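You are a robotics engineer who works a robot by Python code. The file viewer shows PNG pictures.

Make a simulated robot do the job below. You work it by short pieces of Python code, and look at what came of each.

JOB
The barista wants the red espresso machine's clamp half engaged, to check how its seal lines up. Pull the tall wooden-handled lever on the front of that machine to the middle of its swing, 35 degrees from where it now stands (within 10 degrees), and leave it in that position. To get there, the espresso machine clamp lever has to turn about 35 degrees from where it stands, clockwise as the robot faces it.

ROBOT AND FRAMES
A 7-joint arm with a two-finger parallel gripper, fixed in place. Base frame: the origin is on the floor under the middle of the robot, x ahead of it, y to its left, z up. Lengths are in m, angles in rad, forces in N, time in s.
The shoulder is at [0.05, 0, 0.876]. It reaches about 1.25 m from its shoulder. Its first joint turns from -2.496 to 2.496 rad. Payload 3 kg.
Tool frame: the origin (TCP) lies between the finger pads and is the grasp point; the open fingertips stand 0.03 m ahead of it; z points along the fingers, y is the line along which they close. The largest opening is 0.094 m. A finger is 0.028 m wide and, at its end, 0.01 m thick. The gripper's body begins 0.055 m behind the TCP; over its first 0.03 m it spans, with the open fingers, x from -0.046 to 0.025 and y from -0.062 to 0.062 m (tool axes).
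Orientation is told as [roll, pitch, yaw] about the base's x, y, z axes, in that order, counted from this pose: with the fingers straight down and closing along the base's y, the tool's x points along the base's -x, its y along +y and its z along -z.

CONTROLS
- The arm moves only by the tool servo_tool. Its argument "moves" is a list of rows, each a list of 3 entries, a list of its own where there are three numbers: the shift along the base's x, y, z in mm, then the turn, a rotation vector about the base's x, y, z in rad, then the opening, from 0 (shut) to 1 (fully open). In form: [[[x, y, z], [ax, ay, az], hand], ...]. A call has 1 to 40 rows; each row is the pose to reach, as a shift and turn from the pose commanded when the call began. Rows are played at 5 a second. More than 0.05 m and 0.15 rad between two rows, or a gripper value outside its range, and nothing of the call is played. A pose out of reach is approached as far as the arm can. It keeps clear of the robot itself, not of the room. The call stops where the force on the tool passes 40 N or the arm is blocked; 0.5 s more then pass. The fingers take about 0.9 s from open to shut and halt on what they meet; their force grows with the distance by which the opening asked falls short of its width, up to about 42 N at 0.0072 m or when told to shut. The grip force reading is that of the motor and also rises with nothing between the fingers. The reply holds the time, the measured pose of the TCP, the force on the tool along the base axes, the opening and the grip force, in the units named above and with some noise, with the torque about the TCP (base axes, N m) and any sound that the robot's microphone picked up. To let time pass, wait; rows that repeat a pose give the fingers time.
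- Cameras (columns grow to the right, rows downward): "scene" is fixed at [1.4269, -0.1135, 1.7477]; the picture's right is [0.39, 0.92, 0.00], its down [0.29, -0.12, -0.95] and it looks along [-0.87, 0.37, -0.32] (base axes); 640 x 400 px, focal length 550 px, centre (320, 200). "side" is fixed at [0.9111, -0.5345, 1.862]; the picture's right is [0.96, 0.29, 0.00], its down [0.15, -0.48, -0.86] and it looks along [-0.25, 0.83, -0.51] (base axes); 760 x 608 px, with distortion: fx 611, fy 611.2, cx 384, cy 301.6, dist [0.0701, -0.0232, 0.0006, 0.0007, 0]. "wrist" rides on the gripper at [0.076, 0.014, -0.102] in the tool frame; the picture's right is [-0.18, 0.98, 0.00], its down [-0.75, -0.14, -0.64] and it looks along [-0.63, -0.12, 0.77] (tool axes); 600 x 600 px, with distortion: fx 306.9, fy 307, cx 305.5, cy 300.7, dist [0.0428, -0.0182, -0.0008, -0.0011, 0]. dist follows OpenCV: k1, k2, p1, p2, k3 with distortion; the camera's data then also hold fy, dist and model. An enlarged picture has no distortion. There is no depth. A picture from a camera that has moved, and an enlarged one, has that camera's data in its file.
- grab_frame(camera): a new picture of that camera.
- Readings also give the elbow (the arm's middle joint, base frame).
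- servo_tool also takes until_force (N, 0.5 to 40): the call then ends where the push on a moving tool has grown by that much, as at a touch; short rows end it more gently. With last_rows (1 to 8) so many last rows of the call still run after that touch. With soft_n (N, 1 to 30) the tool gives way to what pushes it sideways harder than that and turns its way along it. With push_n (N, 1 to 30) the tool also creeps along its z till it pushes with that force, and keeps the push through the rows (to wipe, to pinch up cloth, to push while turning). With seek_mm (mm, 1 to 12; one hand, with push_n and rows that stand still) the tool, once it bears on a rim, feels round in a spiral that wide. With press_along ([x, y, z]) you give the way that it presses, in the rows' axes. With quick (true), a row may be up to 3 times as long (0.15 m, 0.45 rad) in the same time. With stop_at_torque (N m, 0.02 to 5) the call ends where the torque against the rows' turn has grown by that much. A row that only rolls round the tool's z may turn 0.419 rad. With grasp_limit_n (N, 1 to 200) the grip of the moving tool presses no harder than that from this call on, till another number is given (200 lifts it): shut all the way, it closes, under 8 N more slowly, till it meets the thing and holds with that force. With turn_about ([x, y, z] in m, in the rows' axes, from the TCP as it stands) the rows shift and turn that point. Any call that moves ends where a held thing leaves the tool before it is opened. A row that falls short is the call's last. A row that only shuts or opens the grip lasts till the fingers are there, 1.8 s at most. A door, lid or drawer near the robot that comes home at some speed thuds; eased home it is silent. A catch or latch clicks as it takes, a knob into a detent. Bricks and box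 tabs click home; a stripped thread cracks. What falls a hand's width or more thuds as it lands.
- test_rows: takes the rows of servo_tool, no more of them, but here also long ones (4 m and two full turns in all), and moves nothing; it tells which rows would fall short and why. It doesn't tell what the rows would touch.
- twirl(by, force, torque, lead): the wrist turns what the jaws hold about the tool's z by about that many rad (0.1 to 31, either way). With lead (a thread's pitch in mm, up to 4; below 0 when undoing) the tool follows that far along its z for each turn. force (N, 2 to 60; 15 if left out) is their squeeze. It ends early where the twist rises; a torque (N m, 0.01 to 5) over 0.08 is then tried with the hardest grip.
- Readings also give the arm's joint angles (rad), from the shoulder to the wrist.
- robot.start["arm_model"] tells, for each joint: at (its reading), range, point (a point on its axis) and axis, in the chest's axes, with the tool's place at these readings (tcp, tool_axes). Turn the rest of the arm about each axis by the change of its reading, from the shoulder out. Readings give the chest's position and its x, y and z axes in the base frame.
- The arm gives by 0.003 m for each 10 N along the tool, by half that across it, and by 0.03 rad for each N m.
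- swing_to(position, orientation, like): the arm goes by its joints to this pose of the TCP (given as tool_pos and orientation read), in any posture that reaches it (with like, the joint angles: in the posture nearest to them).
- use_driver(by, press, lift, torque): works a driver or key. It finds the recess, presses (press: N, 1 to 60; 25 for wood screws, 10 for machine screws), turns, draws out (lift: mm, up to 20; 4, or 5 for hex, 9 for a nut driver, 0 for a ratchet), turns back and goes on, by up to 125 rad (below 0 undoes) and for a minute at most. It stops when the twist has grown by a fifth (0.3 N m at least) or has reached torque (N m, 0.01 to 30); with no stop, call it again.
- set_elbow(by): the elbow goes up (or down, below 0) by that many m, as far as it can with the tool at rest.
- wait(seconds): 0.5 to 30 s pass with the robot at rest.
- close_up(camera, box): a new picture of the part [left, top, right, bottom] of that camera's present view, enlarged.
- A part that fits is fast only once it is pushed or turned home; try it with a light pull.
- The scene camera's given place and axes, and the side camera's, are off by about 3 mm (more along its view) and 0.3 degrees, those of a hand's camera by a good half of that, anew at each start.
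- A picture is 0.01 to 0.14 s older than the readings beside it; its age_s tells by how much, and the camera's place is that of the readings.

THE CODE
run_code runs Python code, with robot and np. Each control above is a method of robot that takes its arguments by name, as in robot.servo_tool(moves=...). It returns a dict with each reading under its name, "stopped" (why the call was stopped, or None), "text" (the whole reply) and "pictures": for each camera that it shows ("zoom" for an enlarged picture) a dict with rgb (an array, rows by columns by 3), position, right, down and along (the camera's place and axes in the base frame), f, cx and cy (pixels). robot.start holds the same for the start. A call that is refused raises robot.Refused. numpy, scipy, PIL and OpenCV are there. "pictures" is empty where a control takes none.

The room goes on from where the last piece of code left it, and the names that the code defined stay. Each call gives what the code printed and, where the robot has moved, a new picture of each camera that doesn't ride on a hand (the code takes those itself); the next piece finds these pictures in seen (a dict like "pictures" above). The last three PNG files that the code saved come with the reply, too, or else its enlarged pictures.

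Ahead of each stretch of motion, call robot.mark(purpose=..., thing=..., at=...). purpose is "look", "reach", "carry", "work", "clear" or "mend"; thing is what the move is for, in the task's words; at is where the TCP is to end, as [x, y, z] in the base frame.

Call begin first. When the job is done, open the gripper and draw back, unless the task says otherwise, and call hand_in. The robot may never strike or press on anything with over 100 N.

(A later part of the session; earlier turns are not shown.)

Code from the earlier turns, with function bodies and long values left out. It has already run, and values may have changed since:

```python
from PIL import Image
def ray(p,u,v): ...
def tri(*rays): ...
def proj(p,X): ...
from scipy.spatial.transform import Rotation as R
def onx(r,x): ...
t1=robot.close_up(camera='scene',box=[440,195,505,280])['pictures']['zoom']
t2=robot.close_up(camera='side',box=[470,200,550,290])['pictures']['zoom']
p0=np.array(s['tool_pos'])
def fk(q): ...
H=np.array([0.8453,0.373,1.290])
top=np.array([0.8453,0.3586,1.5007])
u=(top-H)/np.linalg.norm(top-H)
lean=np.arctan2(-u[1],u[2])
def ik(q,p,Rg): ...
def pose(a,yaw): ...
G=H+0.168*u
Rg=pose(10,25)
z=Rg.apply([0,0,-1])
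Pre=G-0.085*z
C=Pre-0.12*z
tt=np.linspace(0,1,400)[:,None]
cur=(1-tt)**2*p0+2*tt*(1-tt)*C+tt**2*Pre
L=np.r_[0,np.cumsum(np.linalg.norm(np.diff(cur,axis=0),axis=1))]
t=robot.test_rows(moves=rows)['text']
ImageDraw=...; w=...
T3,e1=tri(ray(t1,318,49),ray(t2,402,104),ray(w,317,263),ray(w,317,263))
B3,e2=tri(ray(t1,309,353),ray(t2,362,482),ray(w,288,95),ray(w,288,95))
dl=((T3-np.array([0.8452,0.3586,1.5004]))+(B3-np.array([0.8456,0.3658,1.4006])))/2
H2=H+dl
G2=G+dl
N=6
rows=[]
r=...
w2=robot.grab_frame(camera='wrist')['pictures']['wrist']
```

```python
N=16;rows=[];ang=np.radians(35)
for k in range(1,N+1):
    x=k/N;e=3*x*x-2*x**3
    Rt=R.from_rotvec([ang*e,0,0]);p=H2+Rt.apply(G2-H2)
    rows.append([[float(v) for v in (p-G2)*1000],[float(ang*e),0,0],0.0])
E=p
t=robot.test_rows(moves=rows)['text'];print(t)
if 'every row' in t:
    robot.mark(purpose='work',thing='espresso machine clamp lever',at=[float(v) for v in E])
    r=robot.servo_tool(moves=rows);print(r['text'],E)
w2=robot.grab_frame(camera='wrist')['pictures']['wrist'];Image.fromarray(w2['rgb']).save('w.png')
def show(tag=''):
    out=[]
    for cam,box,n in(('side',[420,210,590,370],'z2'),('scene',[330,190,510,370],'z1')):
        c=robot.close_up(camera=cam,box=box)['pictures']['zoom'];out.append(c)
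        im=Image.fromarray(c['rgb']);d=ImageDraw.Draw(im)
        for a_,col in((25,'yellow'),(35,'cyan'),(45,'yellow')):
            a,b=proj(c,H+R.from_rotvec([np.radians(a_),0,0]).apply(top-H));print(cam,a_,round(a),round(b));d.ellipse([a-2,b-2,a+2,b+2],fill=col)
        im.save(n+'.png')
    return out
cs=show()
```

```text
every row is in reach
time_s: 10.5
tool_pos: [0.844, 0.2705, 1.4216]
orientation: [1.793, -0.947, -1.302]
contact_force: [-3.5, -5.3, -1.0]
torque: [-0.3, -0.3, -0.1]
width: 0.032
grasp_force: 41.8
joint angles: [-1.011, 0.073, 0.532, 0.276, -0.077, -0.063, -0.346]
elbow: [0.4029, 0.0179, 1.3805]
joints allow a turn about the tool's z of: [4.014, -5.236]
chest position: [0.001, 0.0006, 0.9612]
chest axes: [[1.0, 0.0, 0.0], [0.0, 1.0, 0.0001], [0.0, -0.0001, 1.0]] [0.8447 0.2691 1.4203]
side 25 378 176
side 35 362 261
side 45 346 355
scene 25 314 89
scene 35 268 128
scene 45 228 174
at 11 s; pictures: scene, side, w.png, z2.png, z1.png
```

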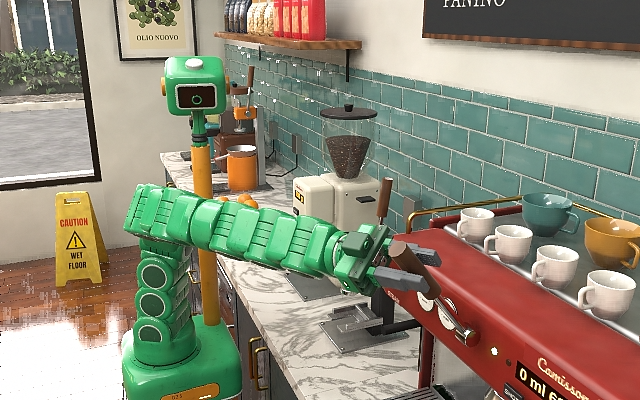

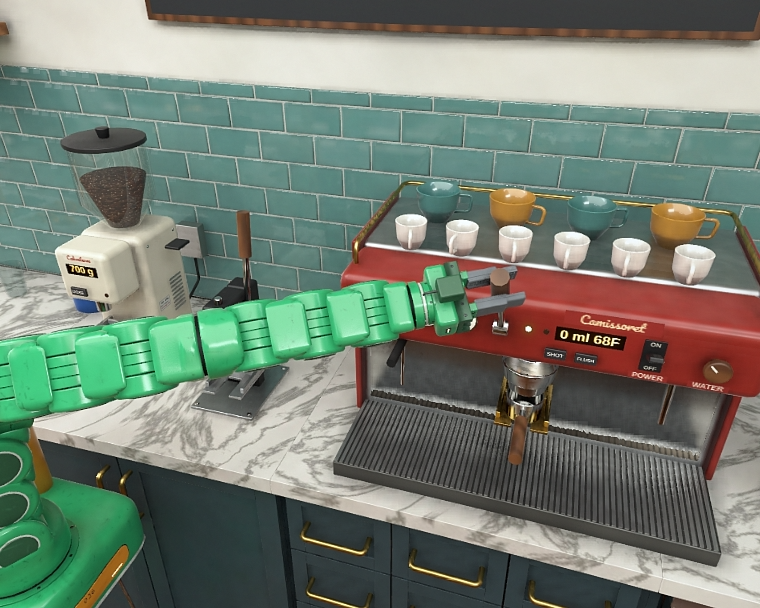

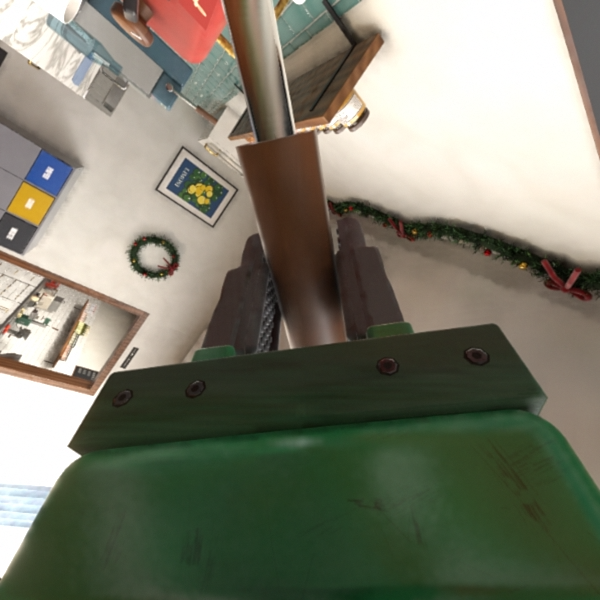

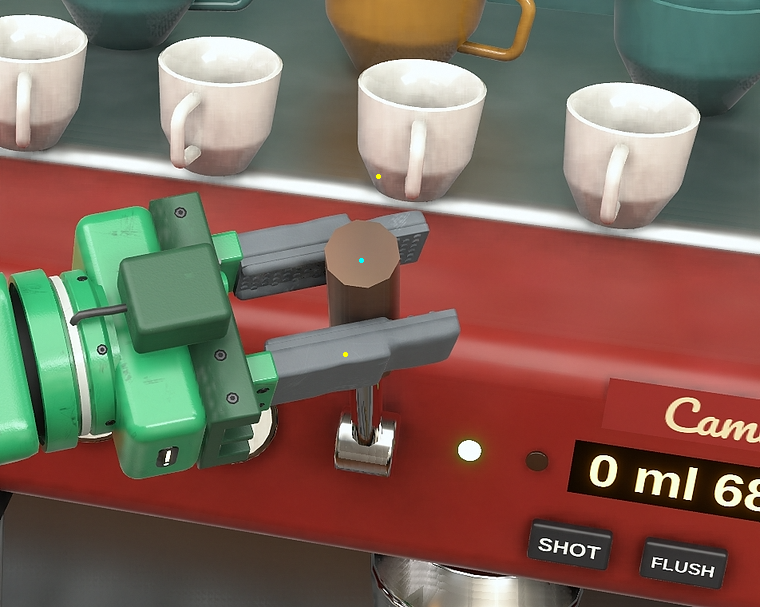

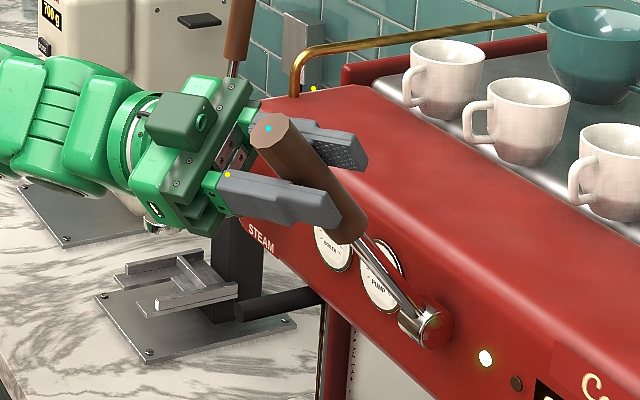

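```python
zE=R.from_rotvec([ang,0,0]).apply(z);Out=E-0.12*zE
robot.mark(purpose='clear',thing='espresso machine clamp lever',at=[float(v) for v in Out])
r=robot.servo_tool(moves=[[[0,0,0],[0,0,0],1.0]]);print(r['text'],Out)
cs=show()
N=7;back=[]
for k in range(1,N+1):
    x=k/N;e=3*x*x-2*x**3
    back.append([[float(v) for v in (Out-E)*e*1000],[0,0,0],1.0])
print(robot.test_rows(moves=back)['text'])
```

```text
time_s: 12.3
tool_pos: [0.8436, 0.2691, 1.4199]
orientation: [1.793, -0.944, -1.298]
contact_force: [-0.5, 0.8, 0.6]
mean force: [0.04, -0.44, 0.27]
torque: [-0.03, 0.0, 0.03]
width: 0.0939
grasp_force: 0.1
joint angles: [-1.012, 0.073, 0.534, 0.276, -0.079, -0.063, -0.346]
elbow: [0.4061, 0.0166, 1.3782]
joints allow a turn about the tool's z of: [4.014, -5.236]
chest position: [0.0011, 0.0006, 0.9612]
chest axes: [[1.0, 0.0, -0.0001], [0.0, 1.0, 0.0], [0.0001, 0.0, 1.0]] [0.7376 0.2171 1.4051]
side 25 378 176
side 35 362 261
side 45 346 355
scene 25 314 89
scene 35 268 128
scene 45 228 174
every row is in reach
at 12 s; pictures: scene, side, z2.png, z1.png
```

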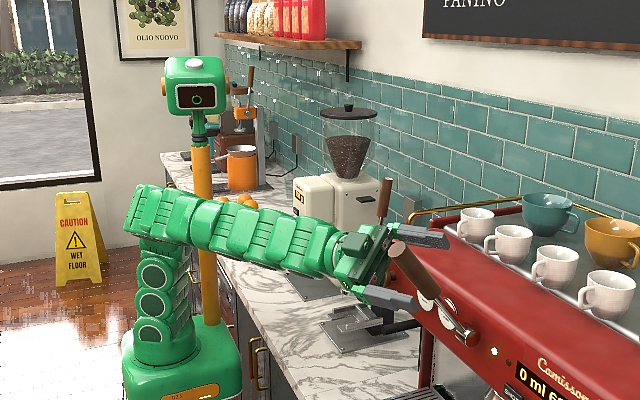

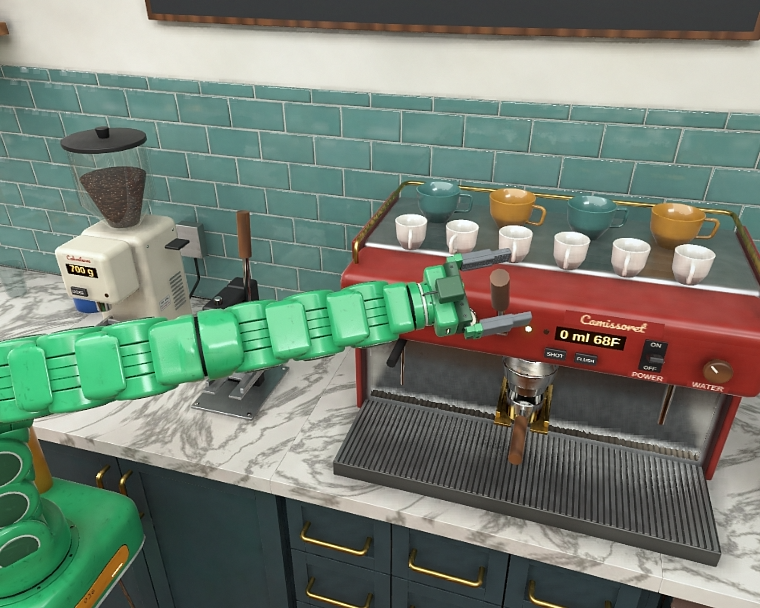

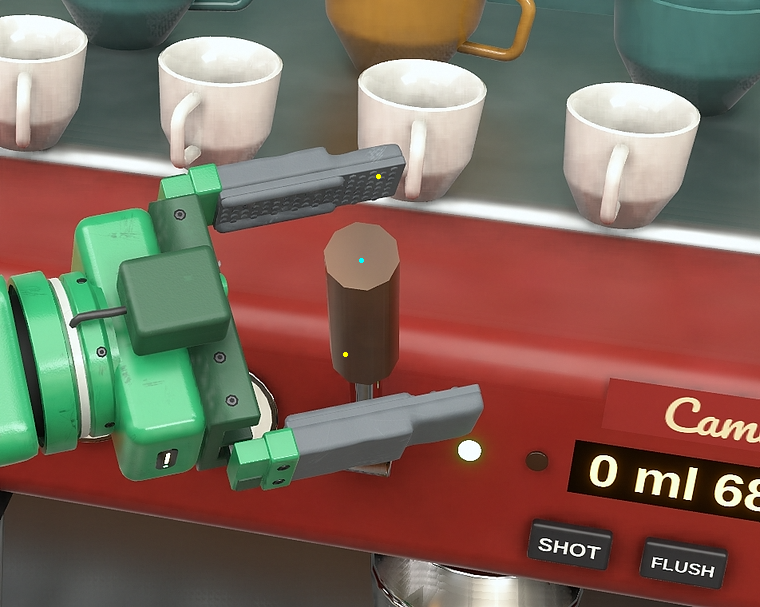

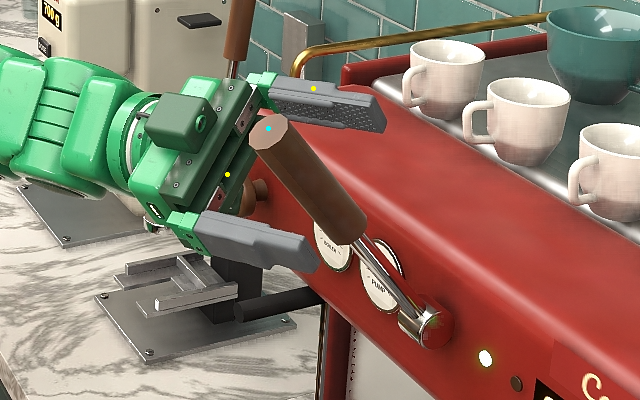

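```python
r=robot.servo_tool(moves=back);print(r['text'])
cs=show()
X,e=tri(ray(cs[0],362,257),ray(cs[1],268,131));v=X-H
print(X,e,np.degrees(np.arctan2(-v[1],v[2])-lean))
```

```text
time_s: 14.1
tool_pos: [0.7378, 0.2187, 1.4052]
orientation: [1.788, -0.952, -1.297]
contact_force: [-0.7, 0.8, 0.3]
torque: [0.0, 0.02, -0.01]
width: 0.0939
grasp_force: 0.0
joint angles: [-0.656, -0.002, 0.513, 0.447, 0.002, -0.15, -0.433]
elbow: [0.3334, -0.0782, 1.3955]
joints allow a turn about the tool's z of: [3.84, -5.061]
chest position: [0.0011, 0.0006, 0.9612]
chest axes: [[1.0, 0.0, -0.0001], [0.0, 1.0, 0.0], [0.0001, 0.0, 1.0]]
side 25 378 176
side 35 362 261
side 45 346 355
scene 25 314 89
scene 35 268 128
scene 45 228 174
[0.8454 0.2408 1.4539] [np.float64(0.0015221607747260633), np.float64(0.0015221607747261362)] 34.97137575961259
at 14 s; pictures: scene, side, z2.png, z1.png
```

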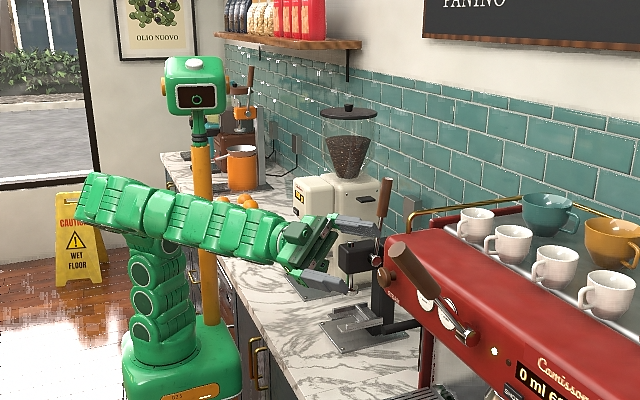

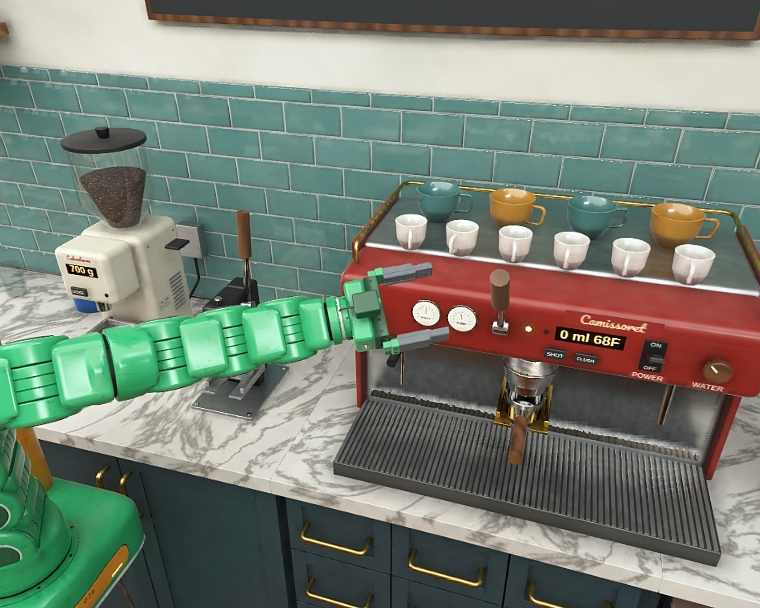

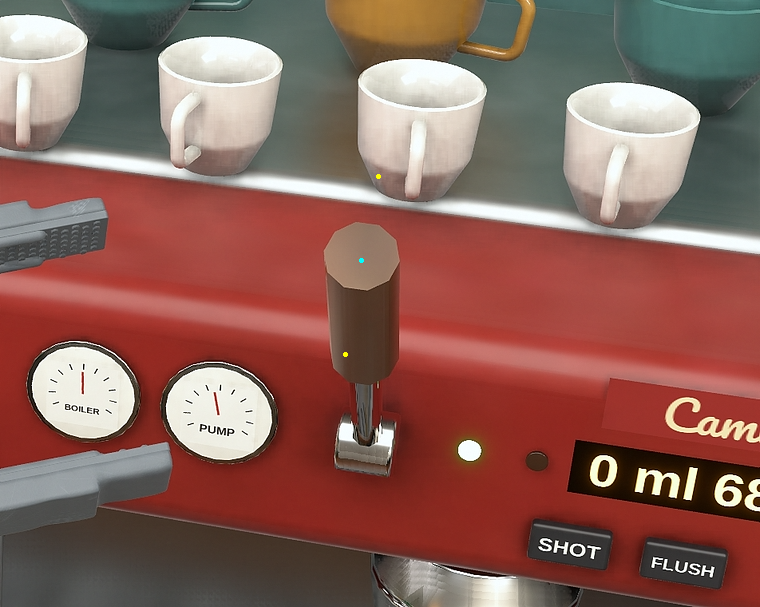

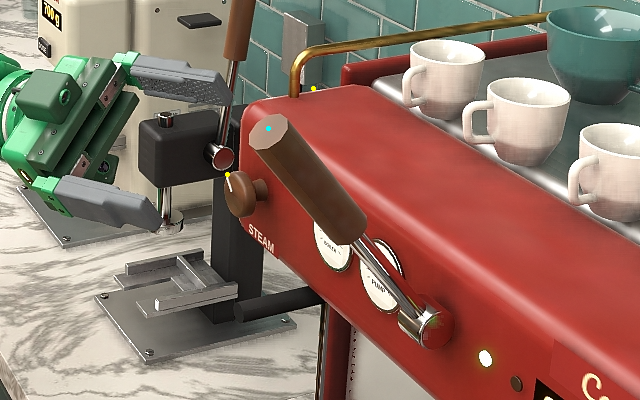

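Request:
hand_in()

```text
Handed in.
```

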